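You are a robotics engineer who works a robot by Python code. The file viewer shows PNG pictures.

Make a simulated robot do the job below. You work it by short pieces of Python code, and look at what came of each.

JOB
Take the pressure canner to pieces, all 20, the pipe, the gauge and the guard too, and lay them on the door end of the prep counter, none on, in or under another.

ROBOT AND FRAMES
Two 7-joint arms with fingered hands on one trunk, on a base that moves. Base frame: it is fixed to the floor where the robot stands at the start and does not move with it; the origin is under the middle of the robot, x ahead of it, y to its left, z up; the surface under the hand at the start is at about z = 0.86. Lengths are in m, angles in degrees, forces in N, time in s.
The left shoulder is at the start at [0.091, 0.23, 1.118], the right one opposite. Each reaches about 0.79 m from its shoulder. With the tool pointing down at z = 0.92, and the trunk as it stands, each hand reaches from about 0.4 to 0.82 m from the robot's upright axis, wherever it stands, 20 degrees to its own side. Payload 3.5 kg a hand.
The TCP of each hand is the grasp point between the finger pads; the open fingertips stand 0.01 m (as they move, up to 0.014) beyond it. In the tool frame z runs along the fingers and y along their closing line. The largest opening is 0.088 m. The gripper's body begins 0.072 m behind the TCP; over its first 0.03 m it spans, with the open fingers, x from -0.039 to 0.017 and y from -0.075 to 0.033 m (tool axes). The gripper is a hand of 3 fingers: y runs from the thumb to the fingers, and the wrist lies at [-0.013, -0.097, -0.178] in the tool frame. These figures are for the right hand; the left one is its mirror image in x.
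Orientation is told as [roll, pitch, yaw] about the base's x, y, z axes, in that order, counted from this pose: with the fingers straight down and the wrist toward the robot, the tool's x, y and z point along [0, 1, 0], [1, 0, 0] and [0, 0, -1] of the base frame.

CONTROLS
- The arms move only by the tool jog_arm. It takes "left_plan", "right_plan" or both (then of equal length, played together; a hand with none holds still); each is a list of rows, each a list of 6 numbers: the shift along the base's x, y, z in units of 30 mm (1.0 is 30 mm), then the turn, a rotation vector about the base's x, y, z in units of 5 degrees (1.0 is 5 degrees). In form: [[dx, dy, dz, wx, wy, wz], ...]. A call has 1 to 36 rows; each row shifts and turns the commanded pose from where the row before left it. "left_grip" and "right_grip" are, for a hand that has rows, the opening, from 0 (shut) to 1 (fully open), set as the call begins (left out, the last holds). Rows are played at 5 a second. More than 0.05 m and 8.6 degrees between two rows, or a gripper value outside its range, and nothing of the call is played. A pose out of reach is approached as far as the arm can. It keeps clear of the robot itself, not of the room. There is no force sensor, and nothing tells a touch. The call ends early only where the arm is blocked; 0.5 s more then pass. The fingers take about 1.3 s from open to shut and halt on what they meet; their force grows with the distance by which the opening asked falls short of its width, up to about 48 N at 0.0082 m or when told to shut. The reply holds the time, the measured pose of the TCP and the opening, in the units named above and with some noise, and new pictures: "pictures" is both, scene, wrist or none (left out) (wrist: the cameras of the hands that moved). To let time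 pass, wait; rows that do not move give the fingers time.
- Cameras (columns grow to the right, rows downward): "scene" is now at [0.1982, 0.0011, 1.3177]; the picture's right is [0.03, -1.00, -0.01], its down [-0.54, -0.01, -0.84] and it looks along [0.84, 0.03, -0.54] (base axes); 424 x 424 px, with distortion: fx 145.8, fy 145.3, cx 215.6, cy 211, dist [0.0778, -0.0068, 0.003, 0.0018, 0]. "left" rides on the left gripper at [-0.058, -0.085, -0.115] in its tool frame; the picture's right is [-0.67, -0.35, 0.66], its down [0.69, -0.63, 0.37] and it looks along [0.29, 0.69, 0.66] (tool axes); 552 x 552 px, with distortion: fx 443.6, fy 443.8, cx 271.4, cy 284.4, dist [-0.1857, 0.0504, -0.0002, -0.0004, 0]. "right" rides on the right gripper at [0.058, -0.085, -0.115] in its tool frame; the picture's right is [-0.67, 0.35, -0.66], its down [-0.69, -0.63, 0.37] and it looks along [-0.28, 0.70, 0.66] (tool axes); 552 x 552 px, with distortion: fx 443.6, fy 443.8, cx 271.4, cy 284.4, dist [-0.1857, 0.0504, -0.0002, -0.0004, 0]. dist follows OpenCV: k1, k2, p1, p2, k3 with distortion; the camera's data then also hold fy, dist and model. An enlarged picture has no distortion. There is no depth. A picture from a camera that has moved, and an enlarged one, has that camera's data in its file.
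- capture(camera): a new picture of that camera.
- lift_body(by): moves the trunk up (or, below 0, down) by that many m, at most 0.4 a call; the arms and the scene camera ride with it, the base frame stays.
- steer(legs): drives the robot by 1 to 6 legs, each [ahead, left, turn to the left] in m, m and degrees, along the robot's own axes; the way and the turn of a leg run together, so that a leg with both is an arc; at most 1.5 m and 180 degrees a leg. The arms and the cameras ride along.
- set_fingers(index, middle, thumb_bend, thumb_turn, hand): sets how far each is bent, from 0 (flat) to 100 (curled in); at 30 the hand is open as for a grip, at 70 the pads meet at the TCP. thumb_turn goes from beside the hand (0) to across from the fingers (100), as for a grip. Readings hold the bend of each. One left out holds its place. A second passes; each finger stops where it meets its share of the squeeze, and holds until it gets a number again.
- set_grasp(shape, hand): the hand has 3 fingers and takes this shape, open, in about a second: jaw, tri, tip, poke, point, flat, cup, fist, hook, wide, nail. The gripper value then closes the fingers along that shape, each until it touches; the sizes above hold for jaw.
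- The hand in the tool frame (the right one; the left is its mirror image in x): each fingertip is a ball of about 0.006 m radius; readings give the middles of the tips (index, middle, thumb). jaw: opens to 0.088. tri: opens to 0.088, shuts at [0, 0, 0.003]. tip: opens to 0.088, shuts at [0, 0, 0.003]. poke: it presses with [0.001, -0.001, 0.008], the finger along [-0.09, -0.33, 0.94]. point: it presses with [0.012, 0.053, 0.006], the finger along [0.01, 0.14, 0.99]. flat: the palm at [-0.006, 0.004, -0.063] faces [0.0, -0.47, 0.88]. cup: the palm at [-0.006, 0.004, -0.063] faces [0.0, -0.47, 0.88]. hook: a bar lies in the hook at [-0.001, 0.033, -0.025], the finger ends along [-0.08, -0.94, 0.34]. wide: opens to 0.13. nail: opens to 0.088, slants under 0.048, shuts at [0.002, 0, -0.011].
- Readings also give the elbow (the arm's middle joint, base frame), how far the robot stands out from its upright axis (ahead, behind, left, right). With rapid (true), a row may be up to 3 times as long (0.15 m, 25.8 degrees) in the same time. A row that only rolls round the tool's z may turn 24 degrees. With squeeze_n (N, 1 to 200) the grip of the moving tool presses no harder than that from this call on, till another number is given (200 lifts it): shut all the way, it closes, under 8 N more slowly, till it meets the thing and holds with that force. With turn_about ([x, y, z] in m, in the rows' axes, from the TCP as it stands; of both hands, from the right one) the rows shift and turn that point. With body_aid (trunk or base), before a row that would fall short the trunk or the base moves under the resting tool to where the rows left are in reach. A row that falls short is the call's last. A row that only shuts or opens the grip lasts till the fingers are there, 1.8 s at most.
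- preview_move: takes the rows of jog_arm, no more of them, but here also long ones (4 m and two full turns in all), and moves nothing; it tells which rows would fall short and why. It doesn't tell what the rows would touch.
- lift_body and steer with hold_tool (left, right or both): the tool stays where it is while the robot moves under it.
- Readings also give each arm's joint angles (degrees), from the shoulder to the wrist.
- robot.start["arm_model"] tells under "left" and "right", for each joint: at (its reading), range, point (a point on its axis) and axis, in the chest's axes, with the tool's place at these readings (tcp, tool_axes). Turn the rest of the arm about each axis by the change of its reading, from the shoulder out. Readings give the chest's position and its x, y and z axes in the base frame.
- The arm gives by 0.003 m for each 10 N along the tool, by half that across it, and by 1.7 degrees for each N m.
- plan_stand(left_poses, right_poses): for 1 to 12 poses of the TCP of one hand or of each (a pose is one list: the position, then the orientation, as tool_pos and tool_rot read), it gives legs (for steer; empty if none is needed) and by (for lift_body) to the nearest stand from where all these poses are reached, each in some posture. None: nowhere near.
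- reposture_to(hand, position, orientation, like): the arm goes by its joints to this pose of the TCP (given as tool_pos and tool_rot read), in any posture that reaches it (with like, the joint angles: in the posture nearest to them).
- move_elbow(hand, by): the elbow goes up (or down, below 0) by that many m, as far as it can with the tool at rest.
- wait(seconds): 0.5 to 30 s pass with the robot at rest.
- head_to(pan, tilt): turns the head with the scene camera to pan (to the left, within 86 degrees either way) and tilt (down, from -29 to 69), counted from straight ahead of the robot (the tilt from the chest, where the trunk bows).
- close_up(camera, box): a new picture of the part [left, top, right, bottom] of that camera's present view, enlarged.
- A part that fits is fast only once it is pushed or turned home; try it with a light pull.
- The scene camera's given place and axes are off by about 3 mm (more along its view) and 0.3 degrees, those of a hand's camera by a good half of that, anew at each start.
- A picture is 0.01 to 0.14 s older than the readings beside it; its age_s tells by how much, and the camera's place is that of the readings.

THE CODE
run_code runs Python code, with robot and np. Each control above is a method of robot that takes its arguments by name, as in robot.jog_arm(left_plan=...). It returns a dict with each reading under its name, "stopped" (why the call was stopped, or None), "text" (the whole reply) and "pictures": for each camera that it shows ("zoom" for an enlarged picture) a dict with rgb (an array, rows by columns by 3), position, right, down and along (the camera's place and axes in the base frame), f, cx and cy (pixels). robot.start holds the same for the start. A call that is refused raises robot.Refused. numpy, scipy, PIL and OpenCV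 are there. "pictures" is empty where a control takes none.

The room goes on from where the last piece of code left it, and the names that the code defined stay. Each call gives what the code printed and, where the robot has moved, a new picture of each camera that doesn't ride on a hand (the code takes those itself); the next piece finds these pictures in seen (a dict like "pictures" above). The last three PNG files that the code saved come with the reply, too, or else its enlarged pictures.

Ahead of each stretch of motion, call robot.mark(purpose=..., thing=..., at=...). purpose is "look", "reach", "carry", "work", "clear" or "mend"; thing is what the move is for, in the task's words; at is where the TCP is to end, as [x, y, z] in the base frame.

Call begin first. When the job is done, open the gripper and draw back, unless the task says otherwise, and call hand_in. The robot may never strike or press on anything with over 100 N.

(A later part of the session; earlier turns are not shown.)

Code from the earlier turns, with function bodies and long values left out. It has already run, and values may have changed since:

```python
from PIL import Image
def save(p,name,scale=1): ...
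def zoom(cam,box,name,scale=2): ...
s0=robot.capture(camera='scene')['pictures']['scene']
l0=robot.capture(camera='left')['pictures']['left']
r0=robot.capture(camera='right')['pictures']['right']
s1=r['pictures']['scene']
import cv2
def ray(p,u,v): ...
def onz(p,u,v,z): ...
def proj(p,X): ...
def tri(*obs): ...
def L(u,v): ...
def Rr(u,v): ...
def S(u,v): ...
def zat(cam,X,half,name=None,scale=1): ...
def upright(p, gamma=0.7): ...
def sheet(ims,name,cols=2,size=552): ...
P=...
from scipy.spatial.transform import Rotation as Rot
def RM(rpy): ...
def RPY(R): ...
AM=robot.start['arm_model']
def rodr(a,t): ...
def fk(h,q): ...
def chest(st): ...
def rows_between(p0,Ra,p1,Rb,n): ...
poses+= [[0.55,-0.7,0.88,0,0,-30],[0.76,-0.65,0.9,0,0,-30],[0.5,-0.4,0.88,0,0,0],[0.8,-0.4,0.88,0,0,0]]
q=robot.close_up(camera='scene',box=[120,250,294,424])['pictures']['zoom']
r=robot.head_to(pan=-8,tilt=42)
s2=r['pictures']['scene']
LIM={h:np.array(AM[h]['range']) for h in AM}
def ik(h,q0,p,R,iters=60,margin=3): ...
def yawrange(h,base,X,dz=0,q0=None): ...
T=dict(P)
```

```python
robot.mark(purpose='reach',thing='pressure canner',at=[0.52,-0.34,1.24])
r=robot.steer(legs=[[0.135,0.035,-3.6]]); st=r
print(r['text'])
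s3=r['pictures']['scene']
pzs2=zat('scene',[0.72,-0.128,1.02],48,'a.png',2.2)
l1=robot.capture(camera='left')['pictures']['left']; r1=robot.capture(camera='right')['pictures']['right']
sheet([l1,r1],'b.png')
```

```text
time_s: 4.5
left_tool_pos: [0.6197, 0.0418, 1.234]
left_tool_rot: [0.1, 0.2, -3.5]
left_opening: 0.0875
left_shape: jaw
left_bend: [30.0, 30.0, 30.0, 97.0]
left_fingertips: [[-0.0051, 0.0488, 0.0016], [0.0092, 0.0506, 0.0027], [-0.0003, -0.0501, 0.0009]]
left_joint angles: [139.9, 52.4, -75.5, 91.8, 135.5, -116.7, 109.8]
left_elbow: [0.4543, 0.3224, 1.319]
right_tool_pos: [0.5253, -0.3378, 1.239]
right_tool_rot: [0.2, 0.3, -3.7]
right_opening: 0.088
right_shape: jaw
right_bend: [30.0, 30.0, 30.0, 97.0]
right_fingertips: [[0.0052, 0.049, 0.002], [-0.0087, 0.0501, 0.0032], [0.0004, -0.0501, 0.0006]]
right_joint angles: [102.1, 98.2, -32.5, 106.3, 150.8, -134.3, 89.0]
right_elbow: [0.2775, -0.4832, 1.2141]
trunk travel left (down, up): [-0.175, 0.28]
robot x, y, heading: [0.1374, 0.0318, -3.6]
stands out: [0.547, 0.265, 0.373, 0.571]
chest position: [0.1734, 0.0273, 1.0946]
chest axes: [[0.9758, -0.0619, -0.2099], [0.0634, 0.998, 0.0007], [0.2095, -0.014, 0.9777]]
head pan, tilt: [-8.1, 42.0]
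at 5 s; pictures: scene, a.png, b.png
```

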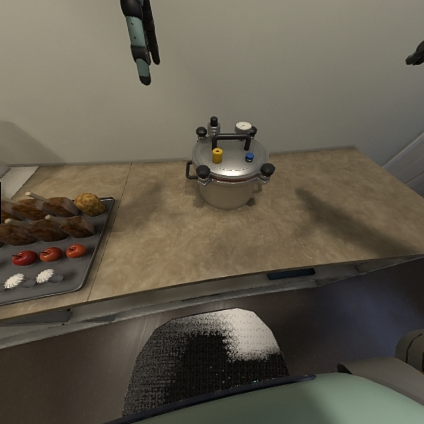

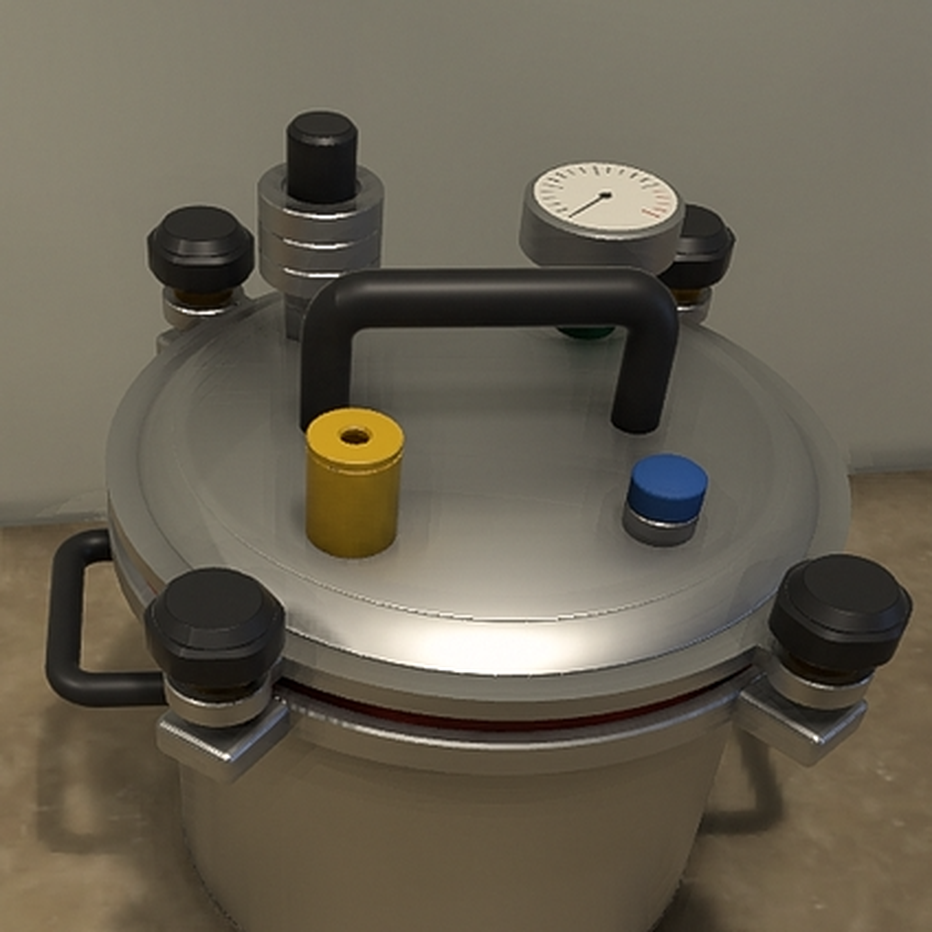

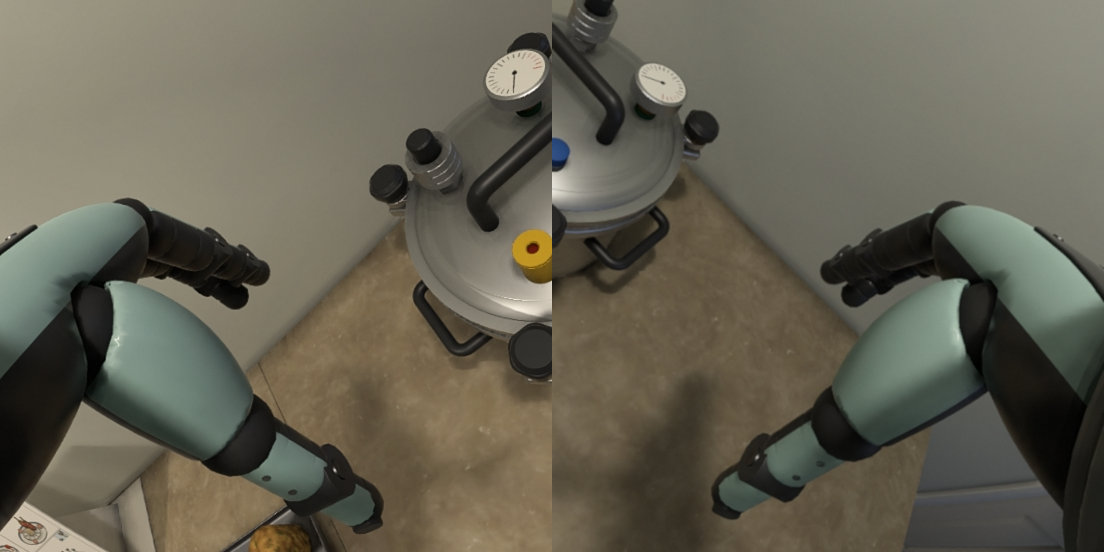

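```python
from PIL import ImageDraw
def gam(p,g=0.7): return Image.fromarray((255*(p['rgb']/255.)**g).astype(np.uint8))
def circ(c,r,n=72):
    t=np.linspace(0,2*np.pi,n); return np.c_[c[0]+r*np.cos(t),c[1]+r*np.sin(t),np.full(n,c[2])]
def ov(p,circles=(),pts=(),size=552,g=0.7,grid=False):
    im=gam(p,g).resize((size,size),Image.LANCZOS); s=size/p['rgb'].shape[1]; d=ImageDraw.Draw(im)
    for c,r_ in circles:
        uv=(proj(p,circ(c,r_))+0.5)*s-0.5
        for a in uv: d.ellipse([a[0]-1,a[1]-1,a[0]+1,a[1]+1],fill=(255,0,255))
    for X in pts:
        a=(proj(p,X)+0.5)*s-0.5; d.line([a[0]-5,a[1],a[0]+5,a[1]],fill=(0,255,0)); d.line([a[0],a[1]-5,a[0],a[1]+5],fill=(0,255,0))
    return im
W=[0.7915,-0.0888]
wl=zat('left',W+[1.065],50); wr=zat('right',W+[1.065],46); ws=zat('scene',W+[1.065],18)
gl=zat('left',P['gauge'],50); gr=zat('right',P['gauge'],46); gs=zat('scene',P['gauge'],18)
sheet([ov(x) for x in (wl,wr,ws,gl,gr,gs)],'a.png',3)
```

```text
at 5 s; pictures: a.png
```

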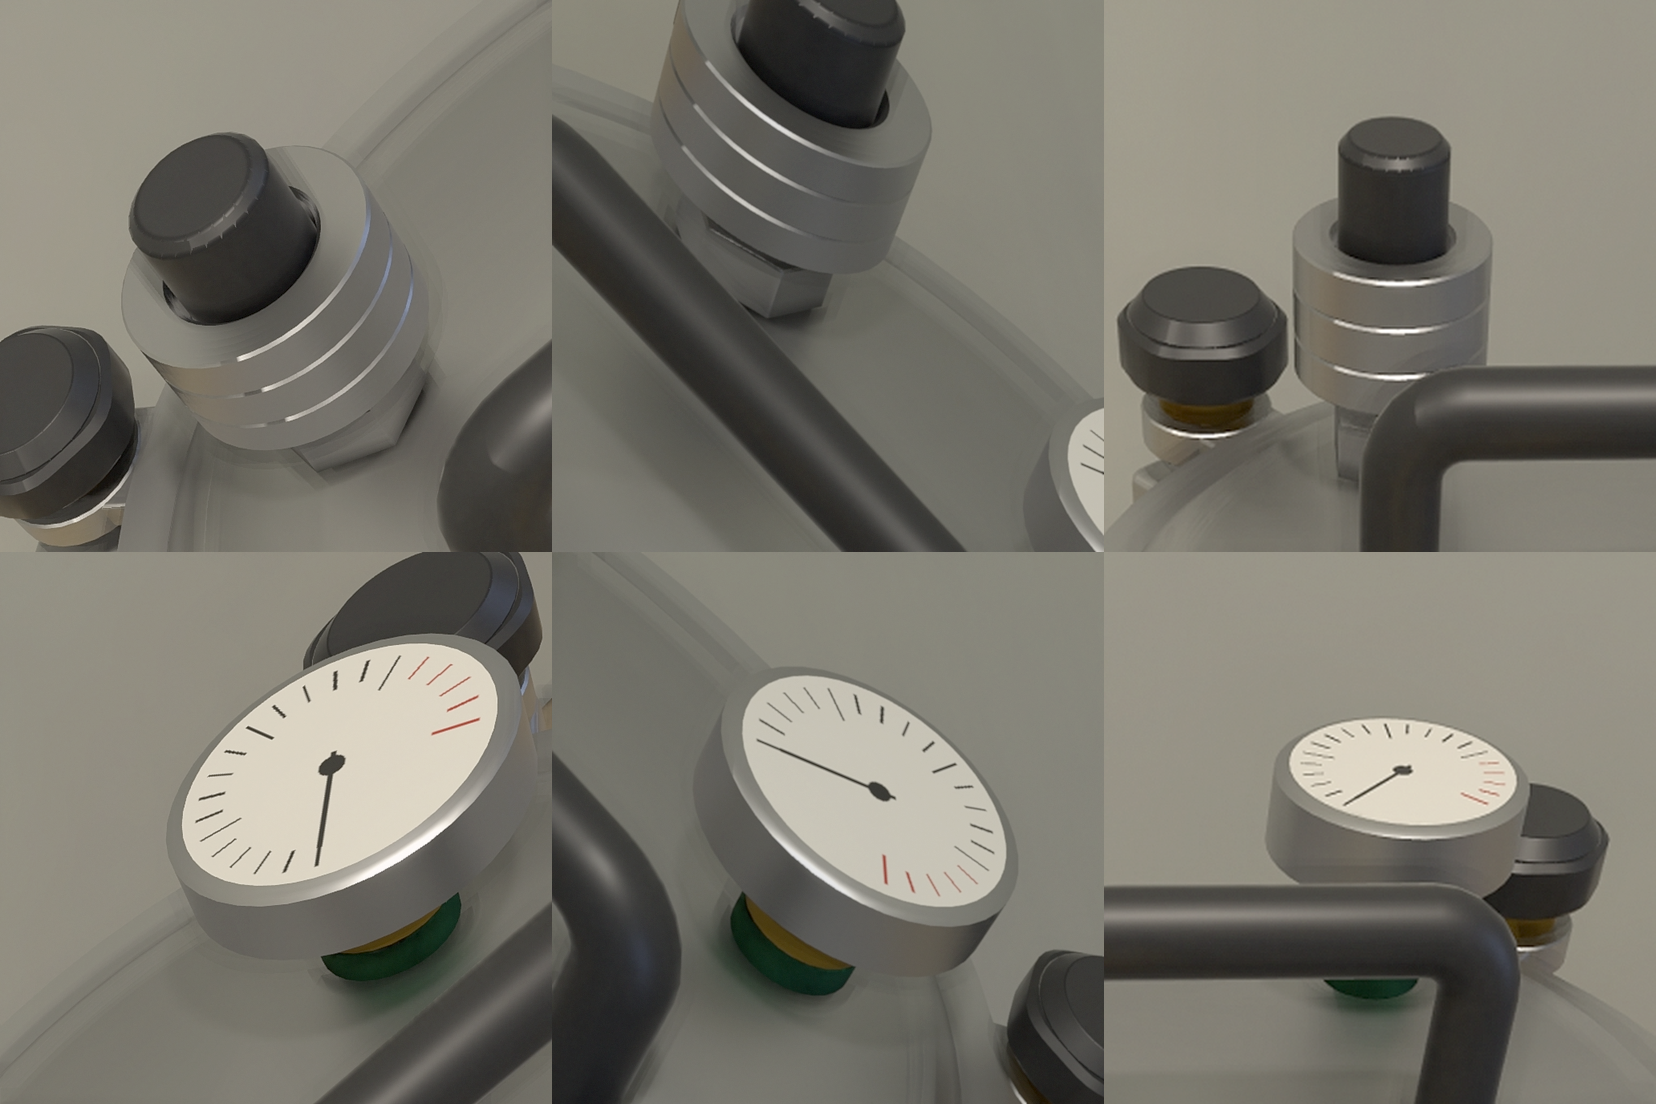

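```python
from scipy.optimize import least_squares
def Z(p,u,v,size=552):
    u%=size; v%=size; s=p['rgb'].shape[1]/size; return (p,(u+0.5)*s-0.5,(v+0.5)*s-0.5)
def fitc(obs,x0,fix={}):
    x0=np.array(x0,float); free=[i for i in range(4) if i not in fix]
    for i,v in fix.items(): x0[i]=v
    def res(y):
        x=x0.copy(); x[free]=y
        return [np.linalg.norm(onz(p,u,v,x[2])[:2]-x[:2])-x[3] for p,u,v in obs]
    s=least_squares(res,x0[free],x_scale=0.01); x=x0.copy(); x[free]=s.x
    return x.round(4), round(float(np.abs(s.fun).max()),4)
print('gauge',tri(Z(gl,331,764),Z(gr,880,790),Z(gs,1403,769)), tri(Z(gl,331,764),Z(gr,880,790)))
print('weight top',tri(Z(wl,195,185),Z(ws,1394,138)))
top=[Z(wl,*a) for a in [(122,300),(140,350),(205,368),(290,337),(355,262),(369,205),(345,160),(300,146)]]+[Z(wr,*a) for a in [(680,20),(700,62),(770,125),(850,162),(905,163),(931,125),(908,68)]]+[Z(ws,*a) for a in [(1293,241),(1330,275),(1393,286),(1460,273),(1493,243),(1465,210),(1320,210)]]
x,e=fitc(top,[0.79,-0.089,1.075,0.019]); print('ring top',x,e)
for nm,o in dict(r2=[Z(wl,235,398),Z(wl,330,352),Z(wr,780,172),Z(ws,1393,333)],r3=[Z(wl,262,424),Z(wl,340,390),Z(wr,770,220),Z(ws,1393,373)],bot=[Z(wl,275,451),Z(wr,830,273),Z(ws,1370,414)]).items():
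    print(nm,fitc(o,x,{0:x[0],1:x[1],3:x[3]}))
print('hex corner',tri(Z(wl,398,443),Z(wr,700,268)) , onz(*Z(wr,772,317),1.035), onz(*Z(wr,822,306),1.035), onz(*Z(wl,318,473),1.035), onz(*Z(wl,398,443),1.035), onz(*Z(wl,421,394),1.035))
cs=[(x[:3],x[3])]+[([x[0],x[1],x[2]-d],x[3]) for d in (0.009,0.018,0.027)]+[([x[0],x[1],1.094],0.010)]
G=[0.7764,-0.1792]
cg=[(G+[1.0735],0.024),(G+[1.060],0.024),(G+[1.035],0.011)]
sheet([ov(p,cs) for p in (wl,wr,ws)]+[ov(p,cg) for p in (gl,gr,gs)],'a.png',3)
```

```text
gauge (array([ 0.7774, -0.1808,  1.0739]), [0.0013, 0.0009, 0.0015]) (array([ 0.7773, -0.1802,  1.0748]), [0.0008, 0.0008])
weight top (array([ 0.7934, -0.0905,  1.0916]), [0.0008, 0.0008])
ring top [ 0.7887 -0.0886  1.0756  0.02  ] 0.003
r2 (array([ 0.7887, -0.0886,  1.0671,  0.02  ]), 0.0013)
r3 (array([ 0.7887, -0.0886,  1.0586,  0.02  ]), 0.0009)
bot (array([ 0.7887, -0.0886,  1.0504,  0.02  ]), 0.0009)
hex corner (array([ 0.7758, -0.0866,  1.0318]), [0.0004, 0.0004]) [ 0.7768 -0.1007  1.035 ] [ 0.7888 -0.1021  1.035 ] [ 0.7808 -0.0747  1.035 ] [ 0.7729 -0.0857  1.035 ] [ 0.7766 -0.0943  1.035 ]
at 5 s; pictures: a.png
```

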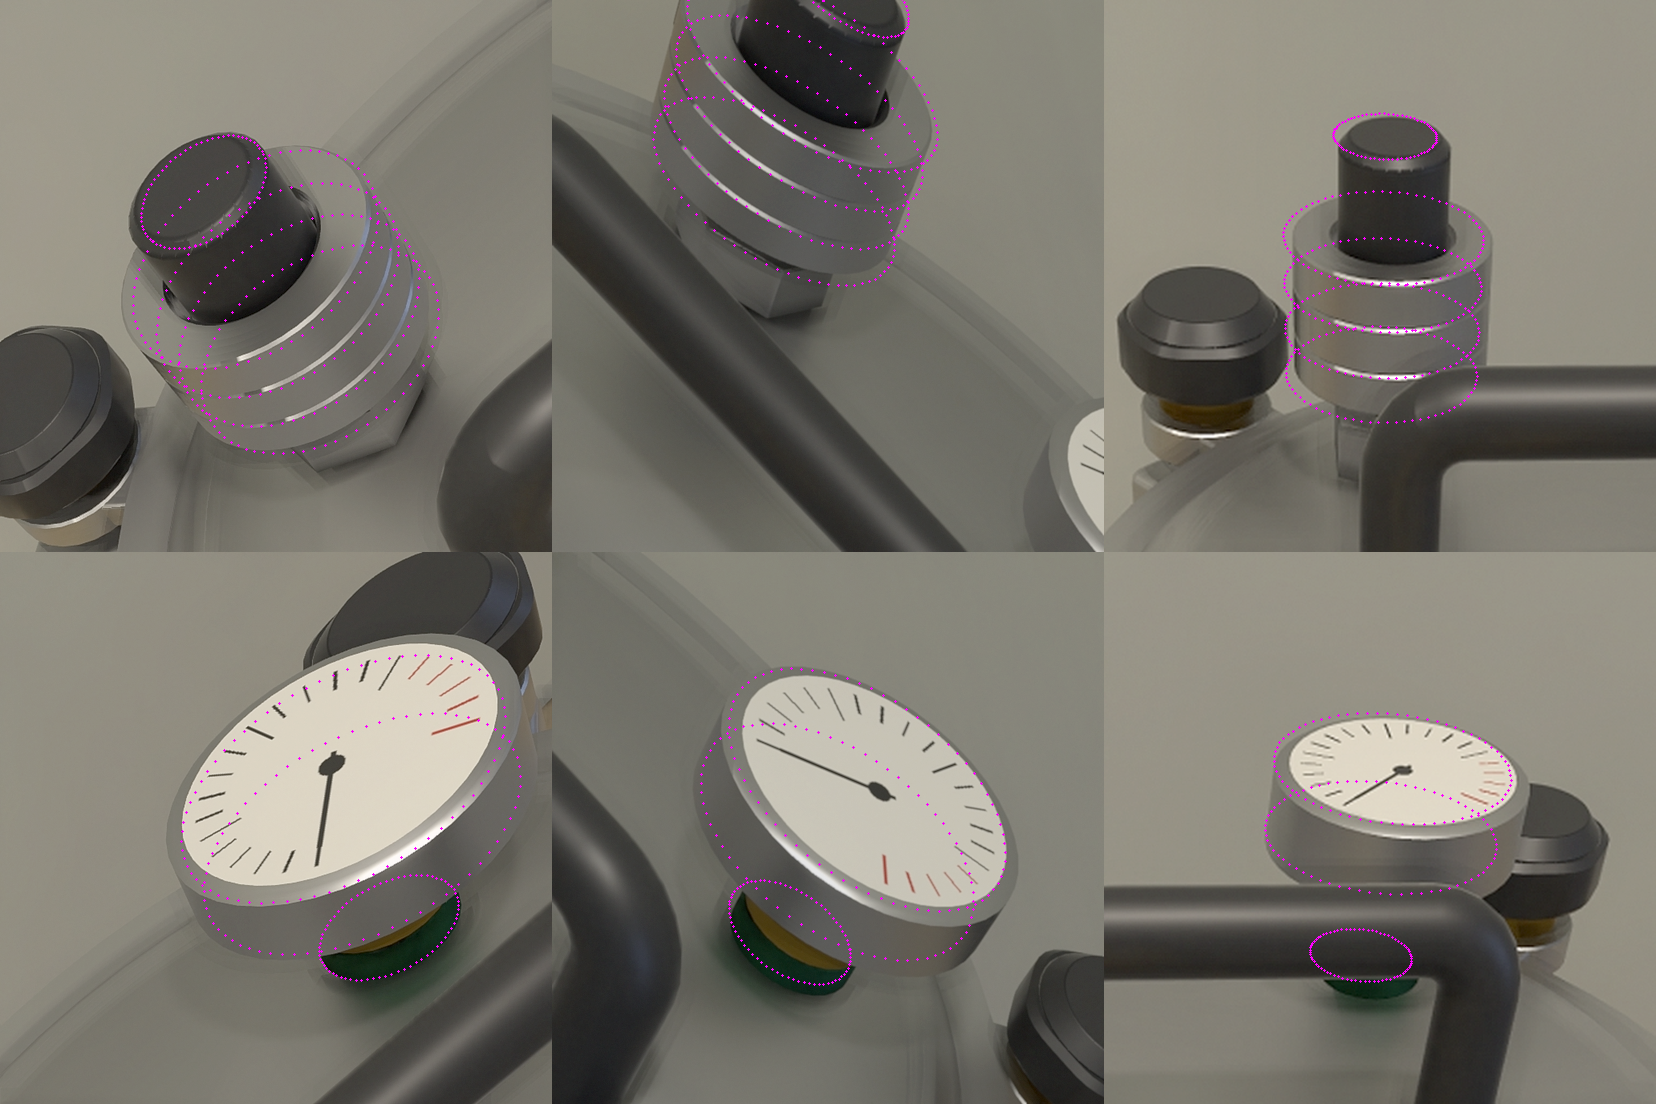

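```python
CMD={h:np.r_[st[h+'_tool_pos'],st[h+'_tool_rot']].astype(float) for h in ('left','right')}
def dense(p0,wps,rad):
    Pn=[np.array(p0,float)]+[np.array(w,float) for w in wps]
    def dist(a,b): return max(np.linalg.norm(a[:3]-b[:3]),np.linalg.norm(a[3:]-b[3:])*0.001,1e-9)
    out=[Pn[0]]
    def line(a,b):
        for t in np.linspace(0,1,60)[1:]: out.append(a+(b-a)*t)
    for i in range(1,len(Pn)-1):
        a,b,c=Pn[i-1],Pn[i],Pn[i+1]; ra=rad[i-1] if hasattr(rad,'__len__') else rad
        ra=ra if hasattr(ra,'__len__') else (ra,ra)
        fa=min(ra[0]/dist(a,b),0.5 if i>1 else 0.95); fc=min(ra[1]/dist(b,c),0.5 if i<len(Pn)-2 else 0.95)
        A=b+(a-b)*fa; C=b+(c-b)*fc; line(out[-1],A)
        for t in np.linspace(0,1,40)[1:]: out.append((1-t)**2*A+2*t*(1-t)*b+t*t*C)
    line(out[-1],Pn[-1]); return np.array(out)
def samples(p0,wps,v=0.04,w=7.5,v0=0.01,v1=0.006,acc=0.008,rad=0.02,n=None):
    D=dense(p0,wps,rad); ds=np.linalg.norm(np.diff(D[:,:3],axis=0),axis=1); da=np.linalg.norm(np.diff(D[:,3:],axis=0),axis=1)
    de=np.maximum(ds,da*v/w); s=np.r_[0,np.cumsum(de)]; sm=(s[1:]+s[:-1])/2
    vv=np.minimum(v,np.minimum(np.sqrt(v0**2+2*acc*sm),np.sqrt(v1**2+2*acc*(s[-1]-sm))))
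    t=np.r_[0,np.cumsum(de/vv+1e-9)]; N=n or max(1,int(np.ceil(t[-1])))
    tt=np.linspace(0,t[-1],N+1); return np.array([np.interp(tt,t,D[:,k]) for k in range(6)]).T
def torows(Sm):
    return [[float(x) for x in np.r_[(b[:3]-a[:3])/0.03,Rot.from_matrix(RM(b[3:])@RM(a[3:]).T).as_rotvec(degrees=True)/5]] for a,b in zip(Sm[:-1],Sm[1:])]
def rep(r,hs=('right',)):
    for h in hs:
        e=np.r_[r[h+'_tool_pos'],r[h+'_tool_rot']]-CMD[h]; e[3:]=(e[3:]+180)%360-180
        print(f"t={r['time_s']} {h} {r[h+'_tool_pos']} {r[h+'_tool_rot']} err_mm {(e[:3]*1000).round(1)} {e[3:].round(1)} open {r[h+'_opening']} stop {r['stopped']}")
def mv(right=None,left=None,rg=None,lg=None,sq=None,pre=False,hold=0,quiet=False,extra={},**kw):
    global st
    W={h:w for h,w in (('right',right),('left',left)) if w is not None}
    Sm={h:samples(CMD[h],w,**kw) for h,w in W.items()}
    N=max(len(s) for s in Sm.values())-1
    if len(W)>1 and 'n' not in kw: Sm={h:samples(CMD[h],w,n=N,**kw) for h,w in W.items()}
    rows={h:[[0.]*6]*hold+torows(s) for h,s in Sm.items()}; N+=hold
    pv=robot.preview_move(**{h+'_plan':x[:36] for h,x in rows.items()})['text']
    if pre: print(N,'rows',pv[:500]); return
    if 'would fall short' in pv: raise RuntimeError(pv)
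    for i in range(0,N,36):
        a={h+'_plan':x[i:i+36] for h,x in rows.items()}
        if rg is not None: a['right_grip']=float(rg)
        if lg is not None: a['left_grip']=float(lg)
        if sq is not None: a['squeeze_n']=sq
        st=robot.jog_arm(**a,**extra)
        if st['stopped']:
            print(st['text'])
            for h in W: CMD[h]=np.r_[st[h+'_tool_pos'],st[h+'_tool_rot']].astype(float)
            raise RuntimeError(st['stopped'])
    for h in W: CMD[h]=Sm[h][-1].copy()
    if not quiet: rep(st,W.keys())
    return st
def grip(g,h='right',sq=None,n=1):
    global st
    a={h+'_plan':[[0.]*6]*n,h+'_grip':float(g)}
    if sq is not None: a['squeeze_n']=sq
    st=robot.jog_arm(**a); rep(st,[h]); return st
def cap(c): return robot.capture(camera=c)['pictures'][c]
Wc=[0.7897,-0.0888]
Rw=[[0.72,-0.15,1.19,0,0,8],Wc+[1.112,0,0,10]]
Lw=[[0.648,0.232,1.165,0,0,-72]]
mv(Rw,Lw,pre=True,rad=0.08)
```

```text
14 rows every row is in reach
left fingertips at the last pose, as now bent (base frame): [[0.655, 0.184, 1.165], [0.669, 0.187, 1.164], [0.629, 0.28, 1.166]]
right fingertips at the last pose, as now bent (base frame): [[0.833, -0.074, 1.112], [0.837, -0.087, 1.111], [0.737, -0.096, 1.113]]
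at 5 s; pictures: scene
```

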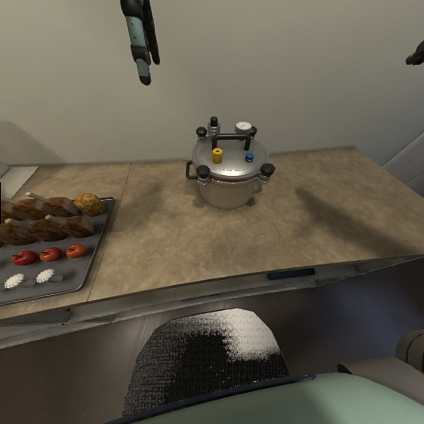

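```python
robot.mark(purpose='reach',thing='top ring of the weight',at=Wc+[1.075])
mv([[0.75,-0.125,1.17,0,0,8],Wc+[1.105,0,0,10]],Lw,rg=0.66,rad=0.08)
print(st['text'])
def tips(h='right',s=None):
    s=s or st; R=RM(s[h+'_tool_rot']); return np.array(s[h+'_tool_pos'])+np.array(s[h+'_fingertips'])@R.T
r2=cap('right'); l2=cap('left')
wr2=zat('right',Wc+[1.085],130); wl2=zat('left',Wc+[1.085],60); ws2=zat('scene',Wc+[1.085],20)
sheet([ov(r2,cs,tips()),ov(l2,cs,tips()),ov(wr2,cs,tips()),ov(wl2,cs,tips()),ov(ws2,cs,tips())],'a.png',3)
```

```text
t=8.4 right [0.7836, -0.0871, 1.1073] [-0.3, 0.1, 9.9] err_mm [-6.1  1.7  2.3] [-0.3  0.1 -0.1] open 0.0569 stop None
t=8.4 left [0.6459, 0.2324, 1.1657] [-0.1, -0.4, -72.2] err_mm [-2.1  0.4  0.7] [-0.1 -0.4 -0.2] open 0.0875 stop None
time_s: 8.4
left_tool_pos: [0.6459, 0.2324, 1.1657]
left_tool_rot: [-0.1, -0.4, -72.2]
left_opening: 0.0875
left_shape: jaw
left_bend: [30.0, 30.0, 30.0, 97.0]
left_fingertips: [[-0.0051, 0.0488, 0.0016], [0.0092, 0.0506, 0.0027], [-0.0003, -0.0501, 0.0009]]
left_joint angles: [96.1, 77.8, -40.9, 90.5, 155.0, -109.2, 13.5]
left_elbow: [0.4402, 0.4746, 1.1807]
right_tool_pos: [0.7836, -0.0871, 1.1073]
right_tool_rot: [-0.3, 0.1, 9.9]
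right_opening: 0.0569
right_shape: jaw
right_bend: [44.0, 43.0, 45.0, 99.0]
right_fingertips: [[0.0054, 0.0345, 0.0033], [-0.0089, 0.0351, 0.003], [0.0, -0.0362, 0.0023]]
right_joint angles: [99.8, 36.1, -39.1, 70.5, 94.9, -113.4, 69.7]
right_elbow: [0.5094, -0.2847, 1.1362]
left joints allow a turn about the tool's z of: [10.0, -150.0]
right joints allow a turn about the tool's z of: [80.0, -60.0]
trunk travel left (down, up): [-0.175, 0.28]
robot x, y, heading: [0.1372, 0.0318, -3.6]
stands out: [0.717, 0.265, 0.536, 0.366]
chest position: [0.172, 0.0288, 1.093]
chest axes: [[0.9756, -0.0622, -0.2106], [0.0635, 0.998, -0.0008], [0.2102, -0.0126, 0.9776]]
head pan, tilt: [-8.1, 42.0]
at 8 s; pictures: scene, a.png
```

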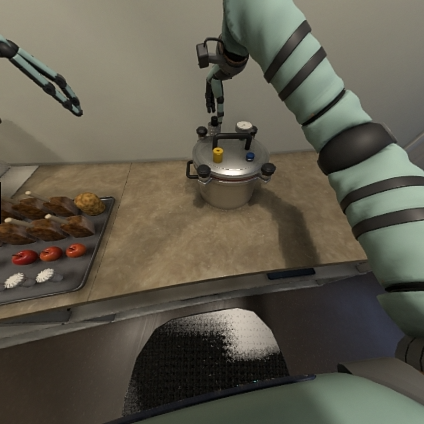

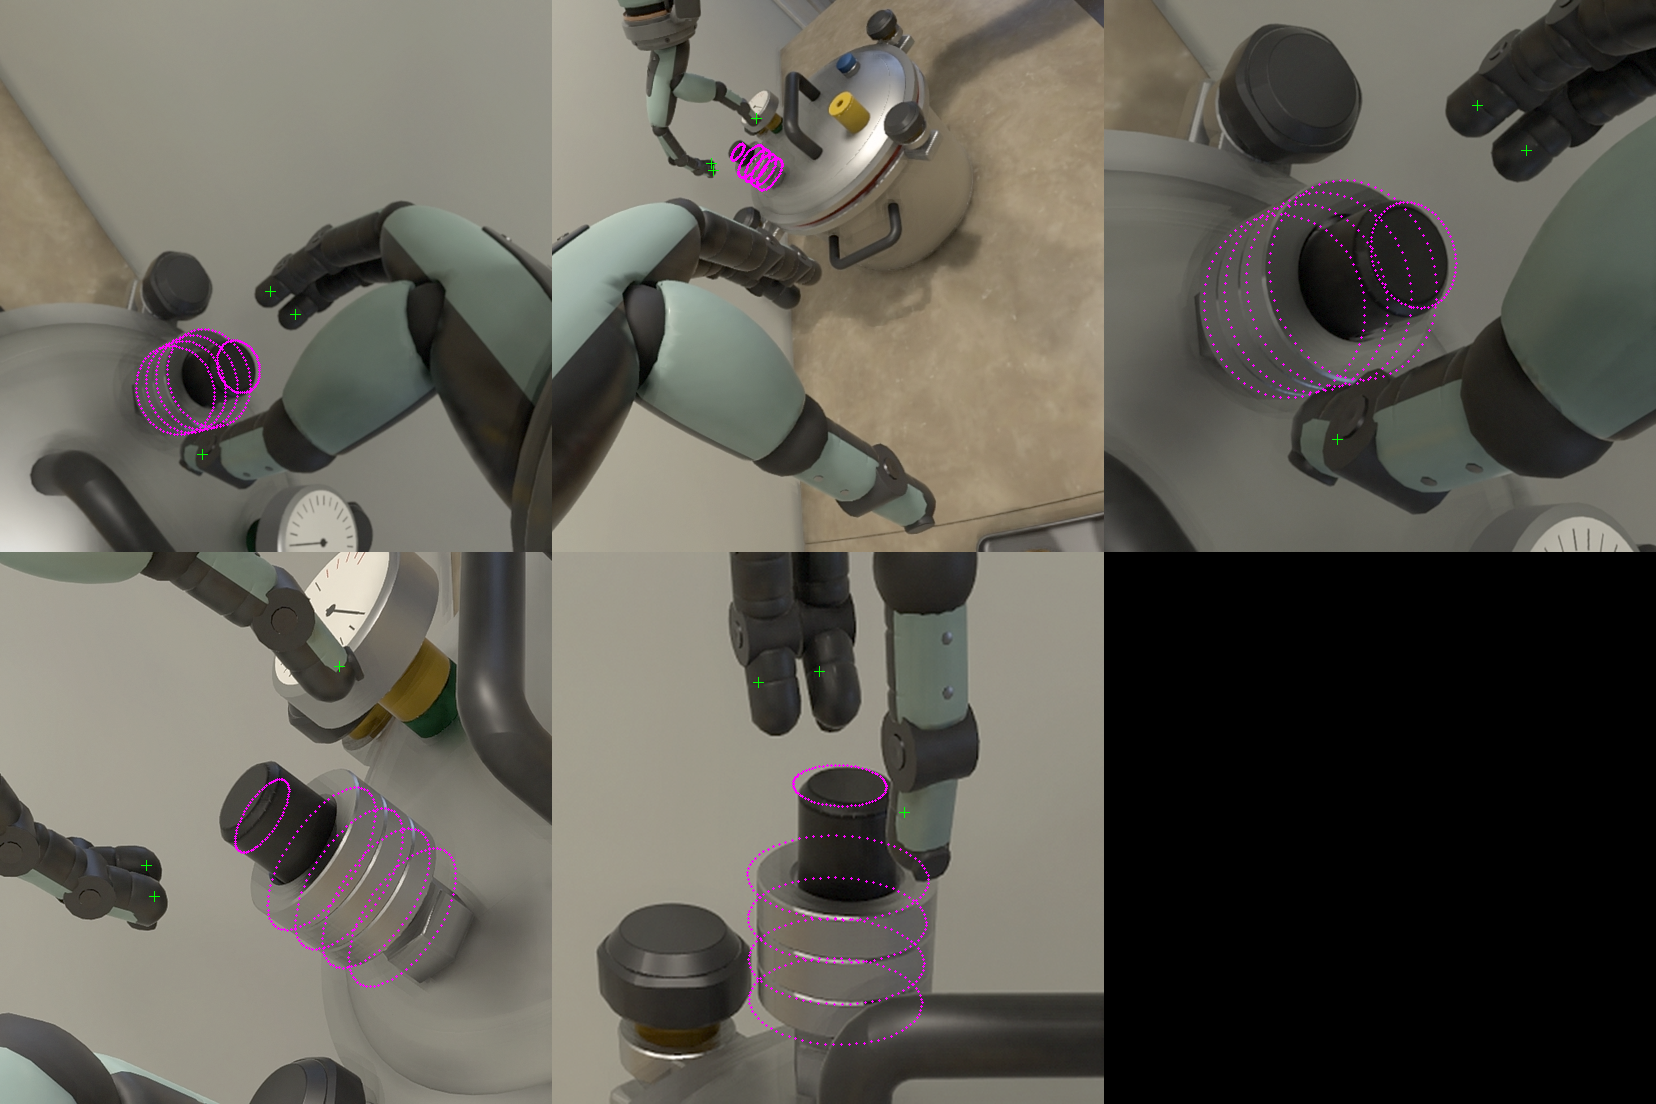

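```python
c_=robot.capture(camera='right'); print(c_.keys(), c_['text'])
# camera mount in tool frame from the start readings
def camT(p): return np.array(p['position']), np.array([p['right'],p['down'],p['along']]).T
MOUNT={}
for h,p in (('right',r0),('left',l0)):
    Rt=RM(robot.start[h+'_tool_rot']); pt=np.array(robot.start[h+'_tool_pos']); cp_,cR_=camT(p)
    MOUNT[h]=(Rt.T@(cp_-pt),Rt.T@cR_); print(MOUNT[h])
def toolpose(h,p):
    cp_,cR_=camT(p); Rt=cR_@MOUNT[h][1].T; return cp_-Rt@MOUNT[h][0], RPY(Rt)
for p in (r2,wr2,c_['pictures']['right']): print(toolpose('right',p))
for p in (l2,wl2,cap('left')): print(toolpose('left',p))
wr2=zat('right',Wc+[1.075],90); wl2=zat('left',Wc+[1.07],46); ws2=zat('scene',Wc+[1.085],20)
sheet([ov(wr2,size=800),ov(wl2,size=800)],'a.png',2,800)
```

```text
dict_keys(['stopped', 'text', 'taken', 'pictures']) taken
(array([ 0.0568, -0.0847, -0.1153]), array([[-0.6687, -0.6864, -0.2856],
       [ 0.3488, -0.629 ,  0.6949],
       [-0.6566,  0.365 ,  0.6601]]))
(array([-0.0575, -0.084 , -0.1132]), array([[-0.6696,  0.6871,  0.2823],
       [-0.3489, -0.6265,  0.6969],
       [ 0.6557,  0.3681,  0.6593]]))
(array([ 0.7822, -0.0865,  1.1063]), array([-0.1768,  0.1692,  9.8343]))
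(array([ 0.7822, -0.0865,  1.1063]), array([-0.1768,  0.1692,  9.8343]))
(array([ 0.7822, -0.0865,  1.1063]), array([-0.1768,  0.1692,  9.8343]))
(array([0.6468, 0.2331, 1.1681]), array([  0.0219,  -0.2769, -71.9592]))
(array([0.6468, 0.2331, 1.1681]), array([  0.0219,  -0.2769, -71.9592]))
(array([0.6468, 0.2331, 1.1681]), array([  0.0219,  -0.2769, -71.9592]))
at 8 s; pictures: a.png
```

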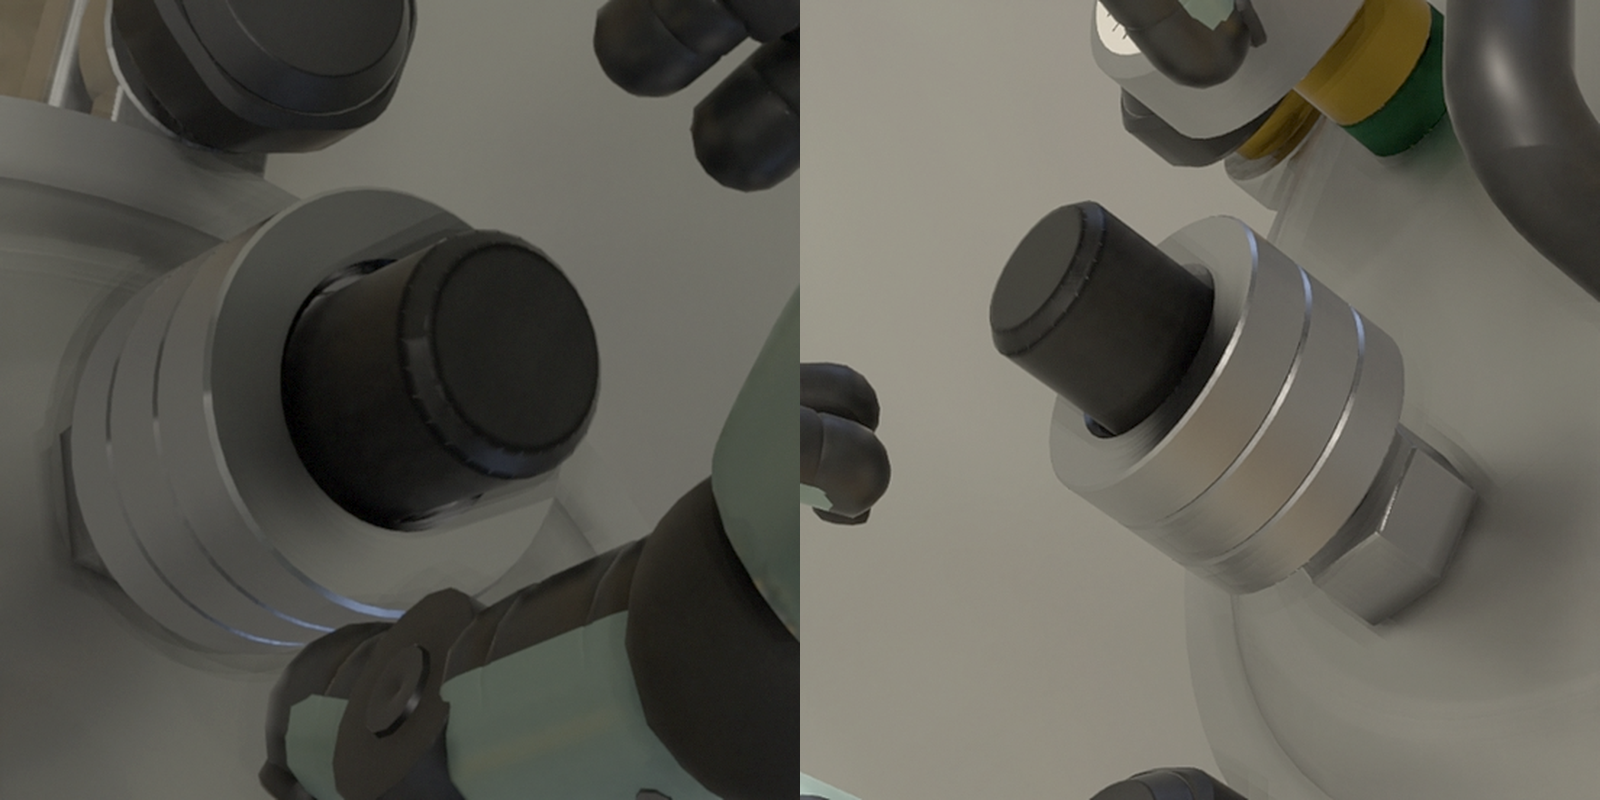

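```python
st=robot.wait(seconds=0.5); rep(st,['right','left'])
for h in ('right','left'):
    p=cap(h); cp_,cR_=camT(p); Rt=RM(st[h+'_tool_rot']); print(h,toolpose(h,p),Rt.T@(cp_-np.array(st[h+'_tool_pos'])))
print(st['chest position'],st['right_joint angles'])
def Z8(p,u,v): return Z(p,u,v,800)
oR=[Z8(wr2,*a) for a in [(206,390),(216,300),(250,235),(300,200),(370,187),(440,203),(225,480),(270,552),(330,597),(400,612),(480,597),(545,530)]]
oL=[Z8(wl2,*a) for a in [(1049,445),(1070,480),(1110,486),(1160,450),(1215,380),(1250,300),(1255,245),(1225,215),(1170,235),(1058,400)]]
print('R only',fitc(oR,[0.79,-0.089,1.075,0.02],{3:0.02}))
print('L only',fitc(oL,[0.79,-0.089,1.075,0.02],{3:0.02}))
print('R+R',fitc(oR+top[8:15],[0.79,-0.089,1.075,0.02]))
print('L+L',fitc(oL+top[:8],[0.79,-0.089,1.075,0.02]))
print('R+L',fitc(oL+oR,[0.79,-0.089,1.075,0.02]))
print('knob top',tri(Z8(wr2,515,345),Z8(wl2,1039,266)))
```

```text
t=8.9 right [0.7837, -0.0869, 1.1073] [-0.2, 0.1, 9.9] err_mm [-6.   1.9  2.3] [-0.2  0.1 -0.1] open 0.0569 stop None
t=8.9 left [0.646, 0.2325, 1.1656] [0.0, -0.3, -72.1] err_mm [-2.   0.5  0.6] [ 0.  -0.3 -0.1] open 0.0875 stop None
right (array([ 0.7822, -0.0863,  1.1062]), array([-0.1525,  0.19  ,  9.8395])) [ 0.0576 -0.0858 -0.1144]
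left (array([0.6469, 0.2332, 1.168 ]), array([  0.0149,  -0.2776, -71.9531])) [-0.0567 -0.0842 -0.1156]
[0.1721, 0.0288, 1.093] [99.8, 36.1, -39.1, 70.5, 94.9, -113.4, 69.7]
R only (array([ 0.7864, -0.0872,  1.0775,  0.02  ]), 0.0004)
L only (array([ 0.7878, -0.0897,  1.0817,  0.02  ]), 0.0007)
R+R (array([ 0.7873, -0.0876,  1.0765,  0.0203]), 0.0007)
L+L (array([ 0.7848, -0.0859,  1.0837,  0.02  ]), 0.0016)
R+L (array([ 0.7838, -0.0854,  1.0841,  0.0197]), 0.0022)
knob top (array([ 0.7834, -0.085 ,  1.1017]), [0.0014, 0.0014])
at 9 s; pictures: scene
```

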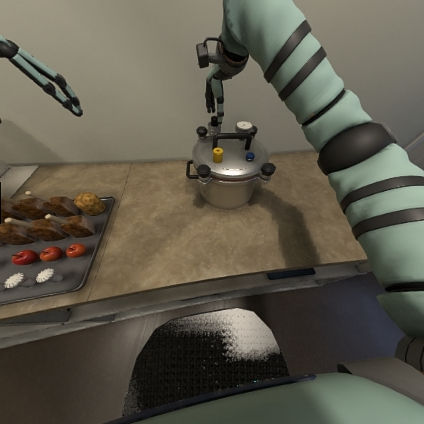

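```python
def sync(h='right'):
    CMD[h][:3]=st[h+'_tool_pos']
sync()
mv([[0.7872,-0.0866,1.0795,0,0,10]],v=0.012)
def look(X,hr=90,hl=46,hs=16,circles=(),name='a.png',pts=None):
    global vr,vl,vs
    vr=zat('right',X,hr); vl=zat('left',X,hl); vs=zat('scene',X,hs)
    sheet([ov(p,circles,() if pts is None else pts) for p in (vr,vl,vs)],name,3)
look([0.787,-0.087,1.075],hr=110,pts=tips())
```

```text
t=10.0 right [0.7893, -0.0877, 1.0797] [-0.2, 0.1, 9.9] err_mm [ 2.1 -1.1  0.2] [-0.2  0.1 -0.1] open 0.0569 stop None
at 10 s; pictures: scene, a.png
```

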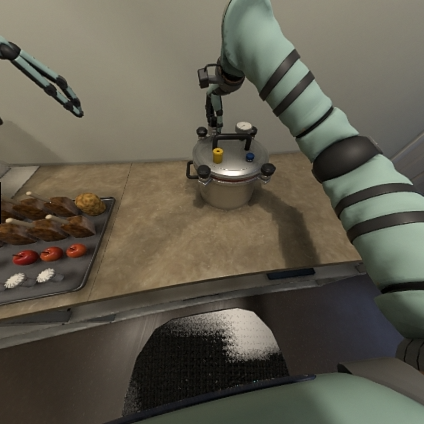

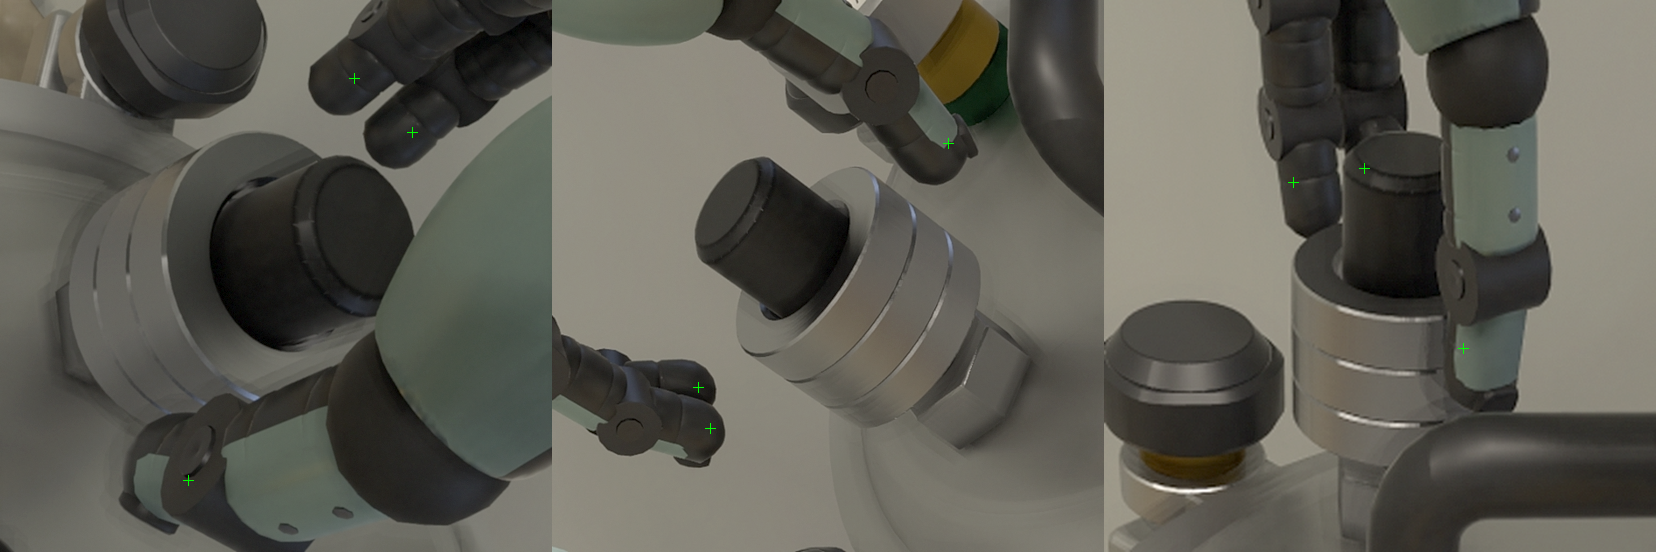

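```python
sync()
mv([[0.7873,-0.0872,1.0803,0,0,10]],rg=0.3,sq=8,n=4)
print(st['right_bend'],st['right_fingertips'])
robot.mark(purpose='carry',thing='top ring of the weight',at=[0.80,-0.37,0.87])
mv([[0.7873,-0.0872,1.112,0,0,10]],v=0.01,v0=0.004)
look([0.787,-0.087,1.09],hr=130,hl=55,hs=18)
```

```text
t=11.7 right [0.7868, -0.0877, 1.081] [-0.2, 0.1, 9.9] err_mm [-0.5 -0.5  0.7] [-0.2  0.1 -0.1] open 0.0348 stop None
[55.0, 57.0, 53.0, 100.0] [[0.0049, 0.0221, 0.003], [-0.0091, 0.0211, 0.0024], [-0.0007, -0.0242, 0.0018]]
t=12.9 right [0.7874, -0.0867, 1.1123] [-0.2, 0.2, 9.9] err_mm [0.1 0.5 0.3] [-0.2  0.2 -0.1] open 0.0347 stop None
at 13 s; pictures: scene, a.png
```

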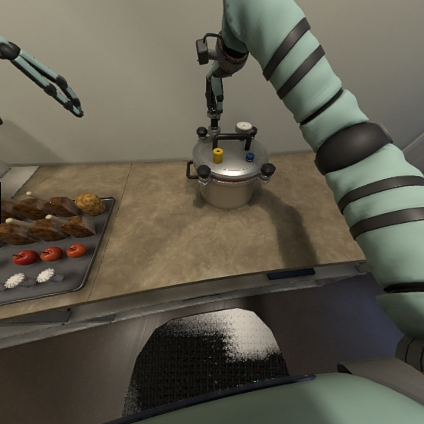

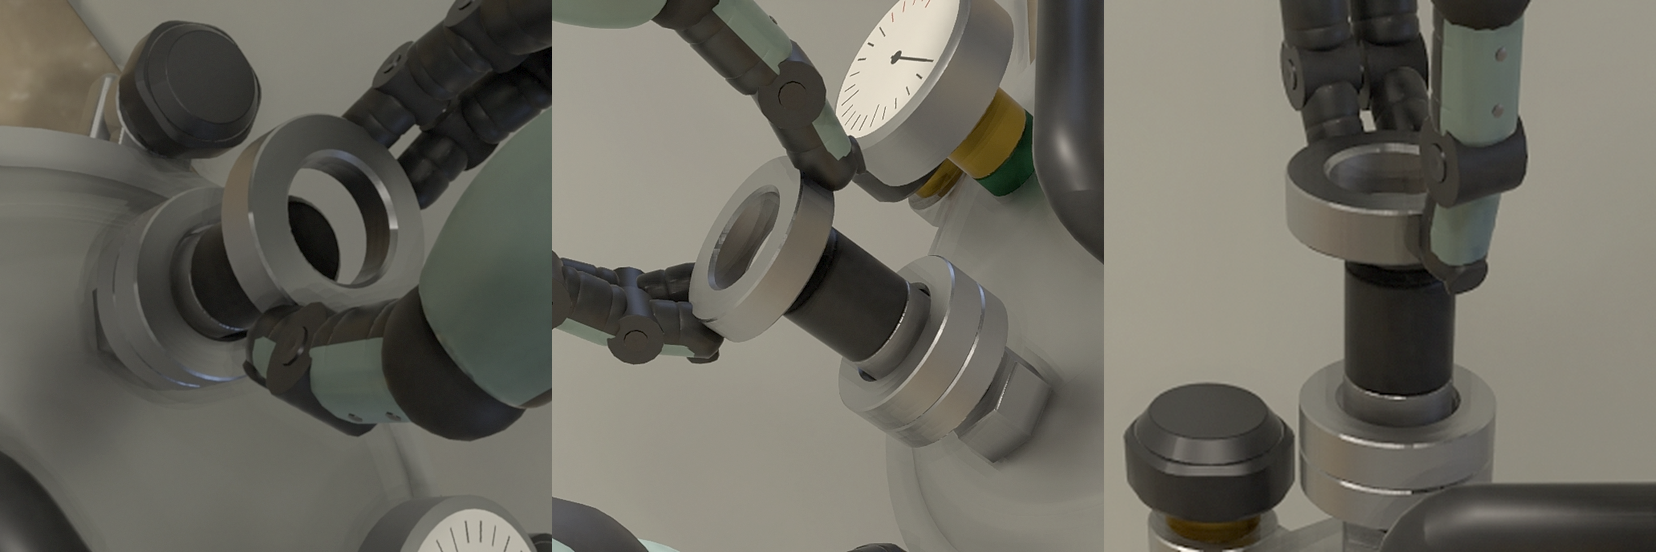

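```python
def ortho(p,x0,x1,y0,y1,z,res=0.001):
    xs=np.arange(x1,x0,-res); ys=np.arange(y1,y0,-res); X,Y=np.meshgrid(xs,ys,indexing='ij')
    uv=proj(p,np.c_[X.ravel(),Y.ravel(),np.full(X.size,z)]).reshape(*X.shape,2).astype(np.float32)
    return cv2.remap(p['rgb'],uv[...,0],uv[...,1],cv2.INTER_CUBIC)
def hp(a):
    g=a.astype(np.float32).mean(2); return cv2.GaussianBlur(g,(0,0),1.5)-cv2.GaussianBlur(g,(0,0),8)
def ncc(a,b): a=a-a.mean(); b=b-b.mean(); return float((a*b).sum()/np.sqrt((a*a).sum()*(b*b).sum()))
for nm,(pa,pb,box) in dict(rr=(r0,r1,(0.62,0.74,-0.48,-0.36)),ll=(l0,l1,(0.66,0.76,0.07,0.13))).items():
    zs=np.arange(0.845,0.876,0.001); sc=[ncc(hp(ortho(pa,*box,z)),hp(ortho(pb,*box,z))) for z in zs]
    print(nm,zs[np.argmax(sc)],max(sc))
def reach(X,yaw,via=1.13):
    Sm=np.array([CMD['right'],[X[0],X[1],1.0,0,0,yaw],[X[0],X[1],X[2],0,0,yaw]])
    t=robot.preview_move(right_plan=torows(Sm))['text']; return 'every row' in t
for y in (-0.385,-0.455,-0.525):
    print(y,[(x,[w for w in (-40,-20,0,20,40) if reach([x,y,0.868],w)]) for x in (0.43,0.5,0.58,0.66,0.74,0.82)])
for X in ([0.5,-0.25,0.87],[0.5,-0.1,0.87],[0.45,-0.3,0.87],[0.53,0.0,0.87]): print(X,[w for w in (-40,-20,0,20,40,60) if reach(X,w)])
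```

```text
rr 0.85 0.7306002378463745
ll 0.861 0.8393231630325317
-0.385 [(0.43, [0, 20, 40]), (0.5, [-40, -20, 0, 20, 40]), (0.58, [-40, -20, 0, 20, 40]), (0.66, [-40, -20, 0, 20, 40]), (0.74, [-40, -20, 0, 20, 40]), (0.82, [-40, -20, 0, 20])]
-0.455 [(0.43, [-40, -20, 0, 20, 40]), (0.5, [-40, -20, 0, 20, 40]), (0.58, [-40, -20, 0, 20, 40]), (0.66, [-40, -20, 0, 20, 40]), (0.74, [-40, -20, 0, 20, 40]), (0.82, [-40, -20, 0])]
-0.525 [(0.43, [-40, -20, 0, 20, 40]), (0.5, [-40, -20, 0, 20, 40]), (0.58, [-40, -20, 0, 20, 40]), (0.66, [-40, -20, 0, 20, 40]), (0.74, [-40, -20, 0, 20]), (0.82, [-40, -20])]
[0.5, -0.25, 0.87] [20, 40, 60]
[0.5, -0.1, 0.87] [60]
[0.45, -0.3, 0.87] [40, 60]
[0.53, 0.0, 0.87] [-20, 0, 20, 40, 60]
at 13 s; pictures: scene
```

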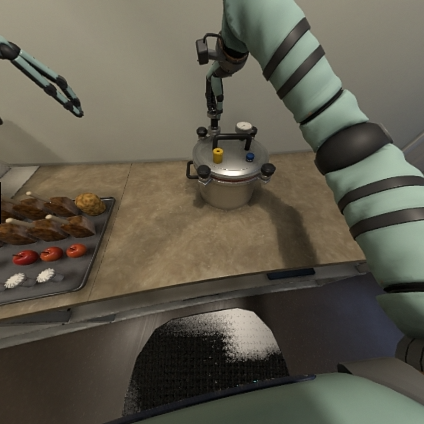

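```python
print('Lhandle',tri((pzs2,62/2.2,690/2.2),(l1,460,350)), 'Rhandle',tri(Rr(556,765),(r1,620-552,263)),tri(Rr(668,692),(r1,663-552,226)))
sync()
robot.mark(purpose='carry',thing='top ring of the weight',at=[0.80,-0.385,0.868])
mv([[0.787,-0.10,1.135,0,0,10],[0.79,-0.375,1.13,0,0,15],[0.80,-0.385,0.895,0,0,15]],rad=[0.02,(0.1,0.12)])
r3=cap('right'); 
for nm,(pa,pb,box) in dict(a=(r1,r3,(0.775,0.86,-0.375,-0.31)),b=(r0,r3,(0.775,0.86,-0.375,-0.31))).items():
    zs=np.arange(0.845,0.876,0.001); sc=[ncc(hp(ortho(pa,*box,z)),hp(ortho(pb,*box,z))) for z in zs]
    print(nm,zs[np.argmax(sc)],max(sc))
sheet([ov(r3,pts=[[0.775,-0.375,0.86],[0.86,-0.375,0.86],[0.775,-0.31,0.86],[0.86,-0.31,0.86]]),ov(zat('scene',[0.8,-0.385,0.88],20))],'a.png')
```

```text
Lhandle (array([0.7053, 0.014 , 0.9567]), [0.0006, 0.0006]) Rhandle (array([ 0.6768, -0.2612,  0.9553]), [0.0003, 0.0003]) (array([ 0.7432, -0.2686,  0.9587]), [0.0007, 0.0007])
t=17.2 right [0.7999, -0.3841, 0.8946] [0.0, -0.1, 14.8] err_mm [-0.1  0.9 -0.4] [ 0.  -0.1 -0.2] open 0.0328 stop None
a 0.849 0.24332661926746368
b 0.849 0.2747953236103058
at 17 s; pictures: scene, a.png
```

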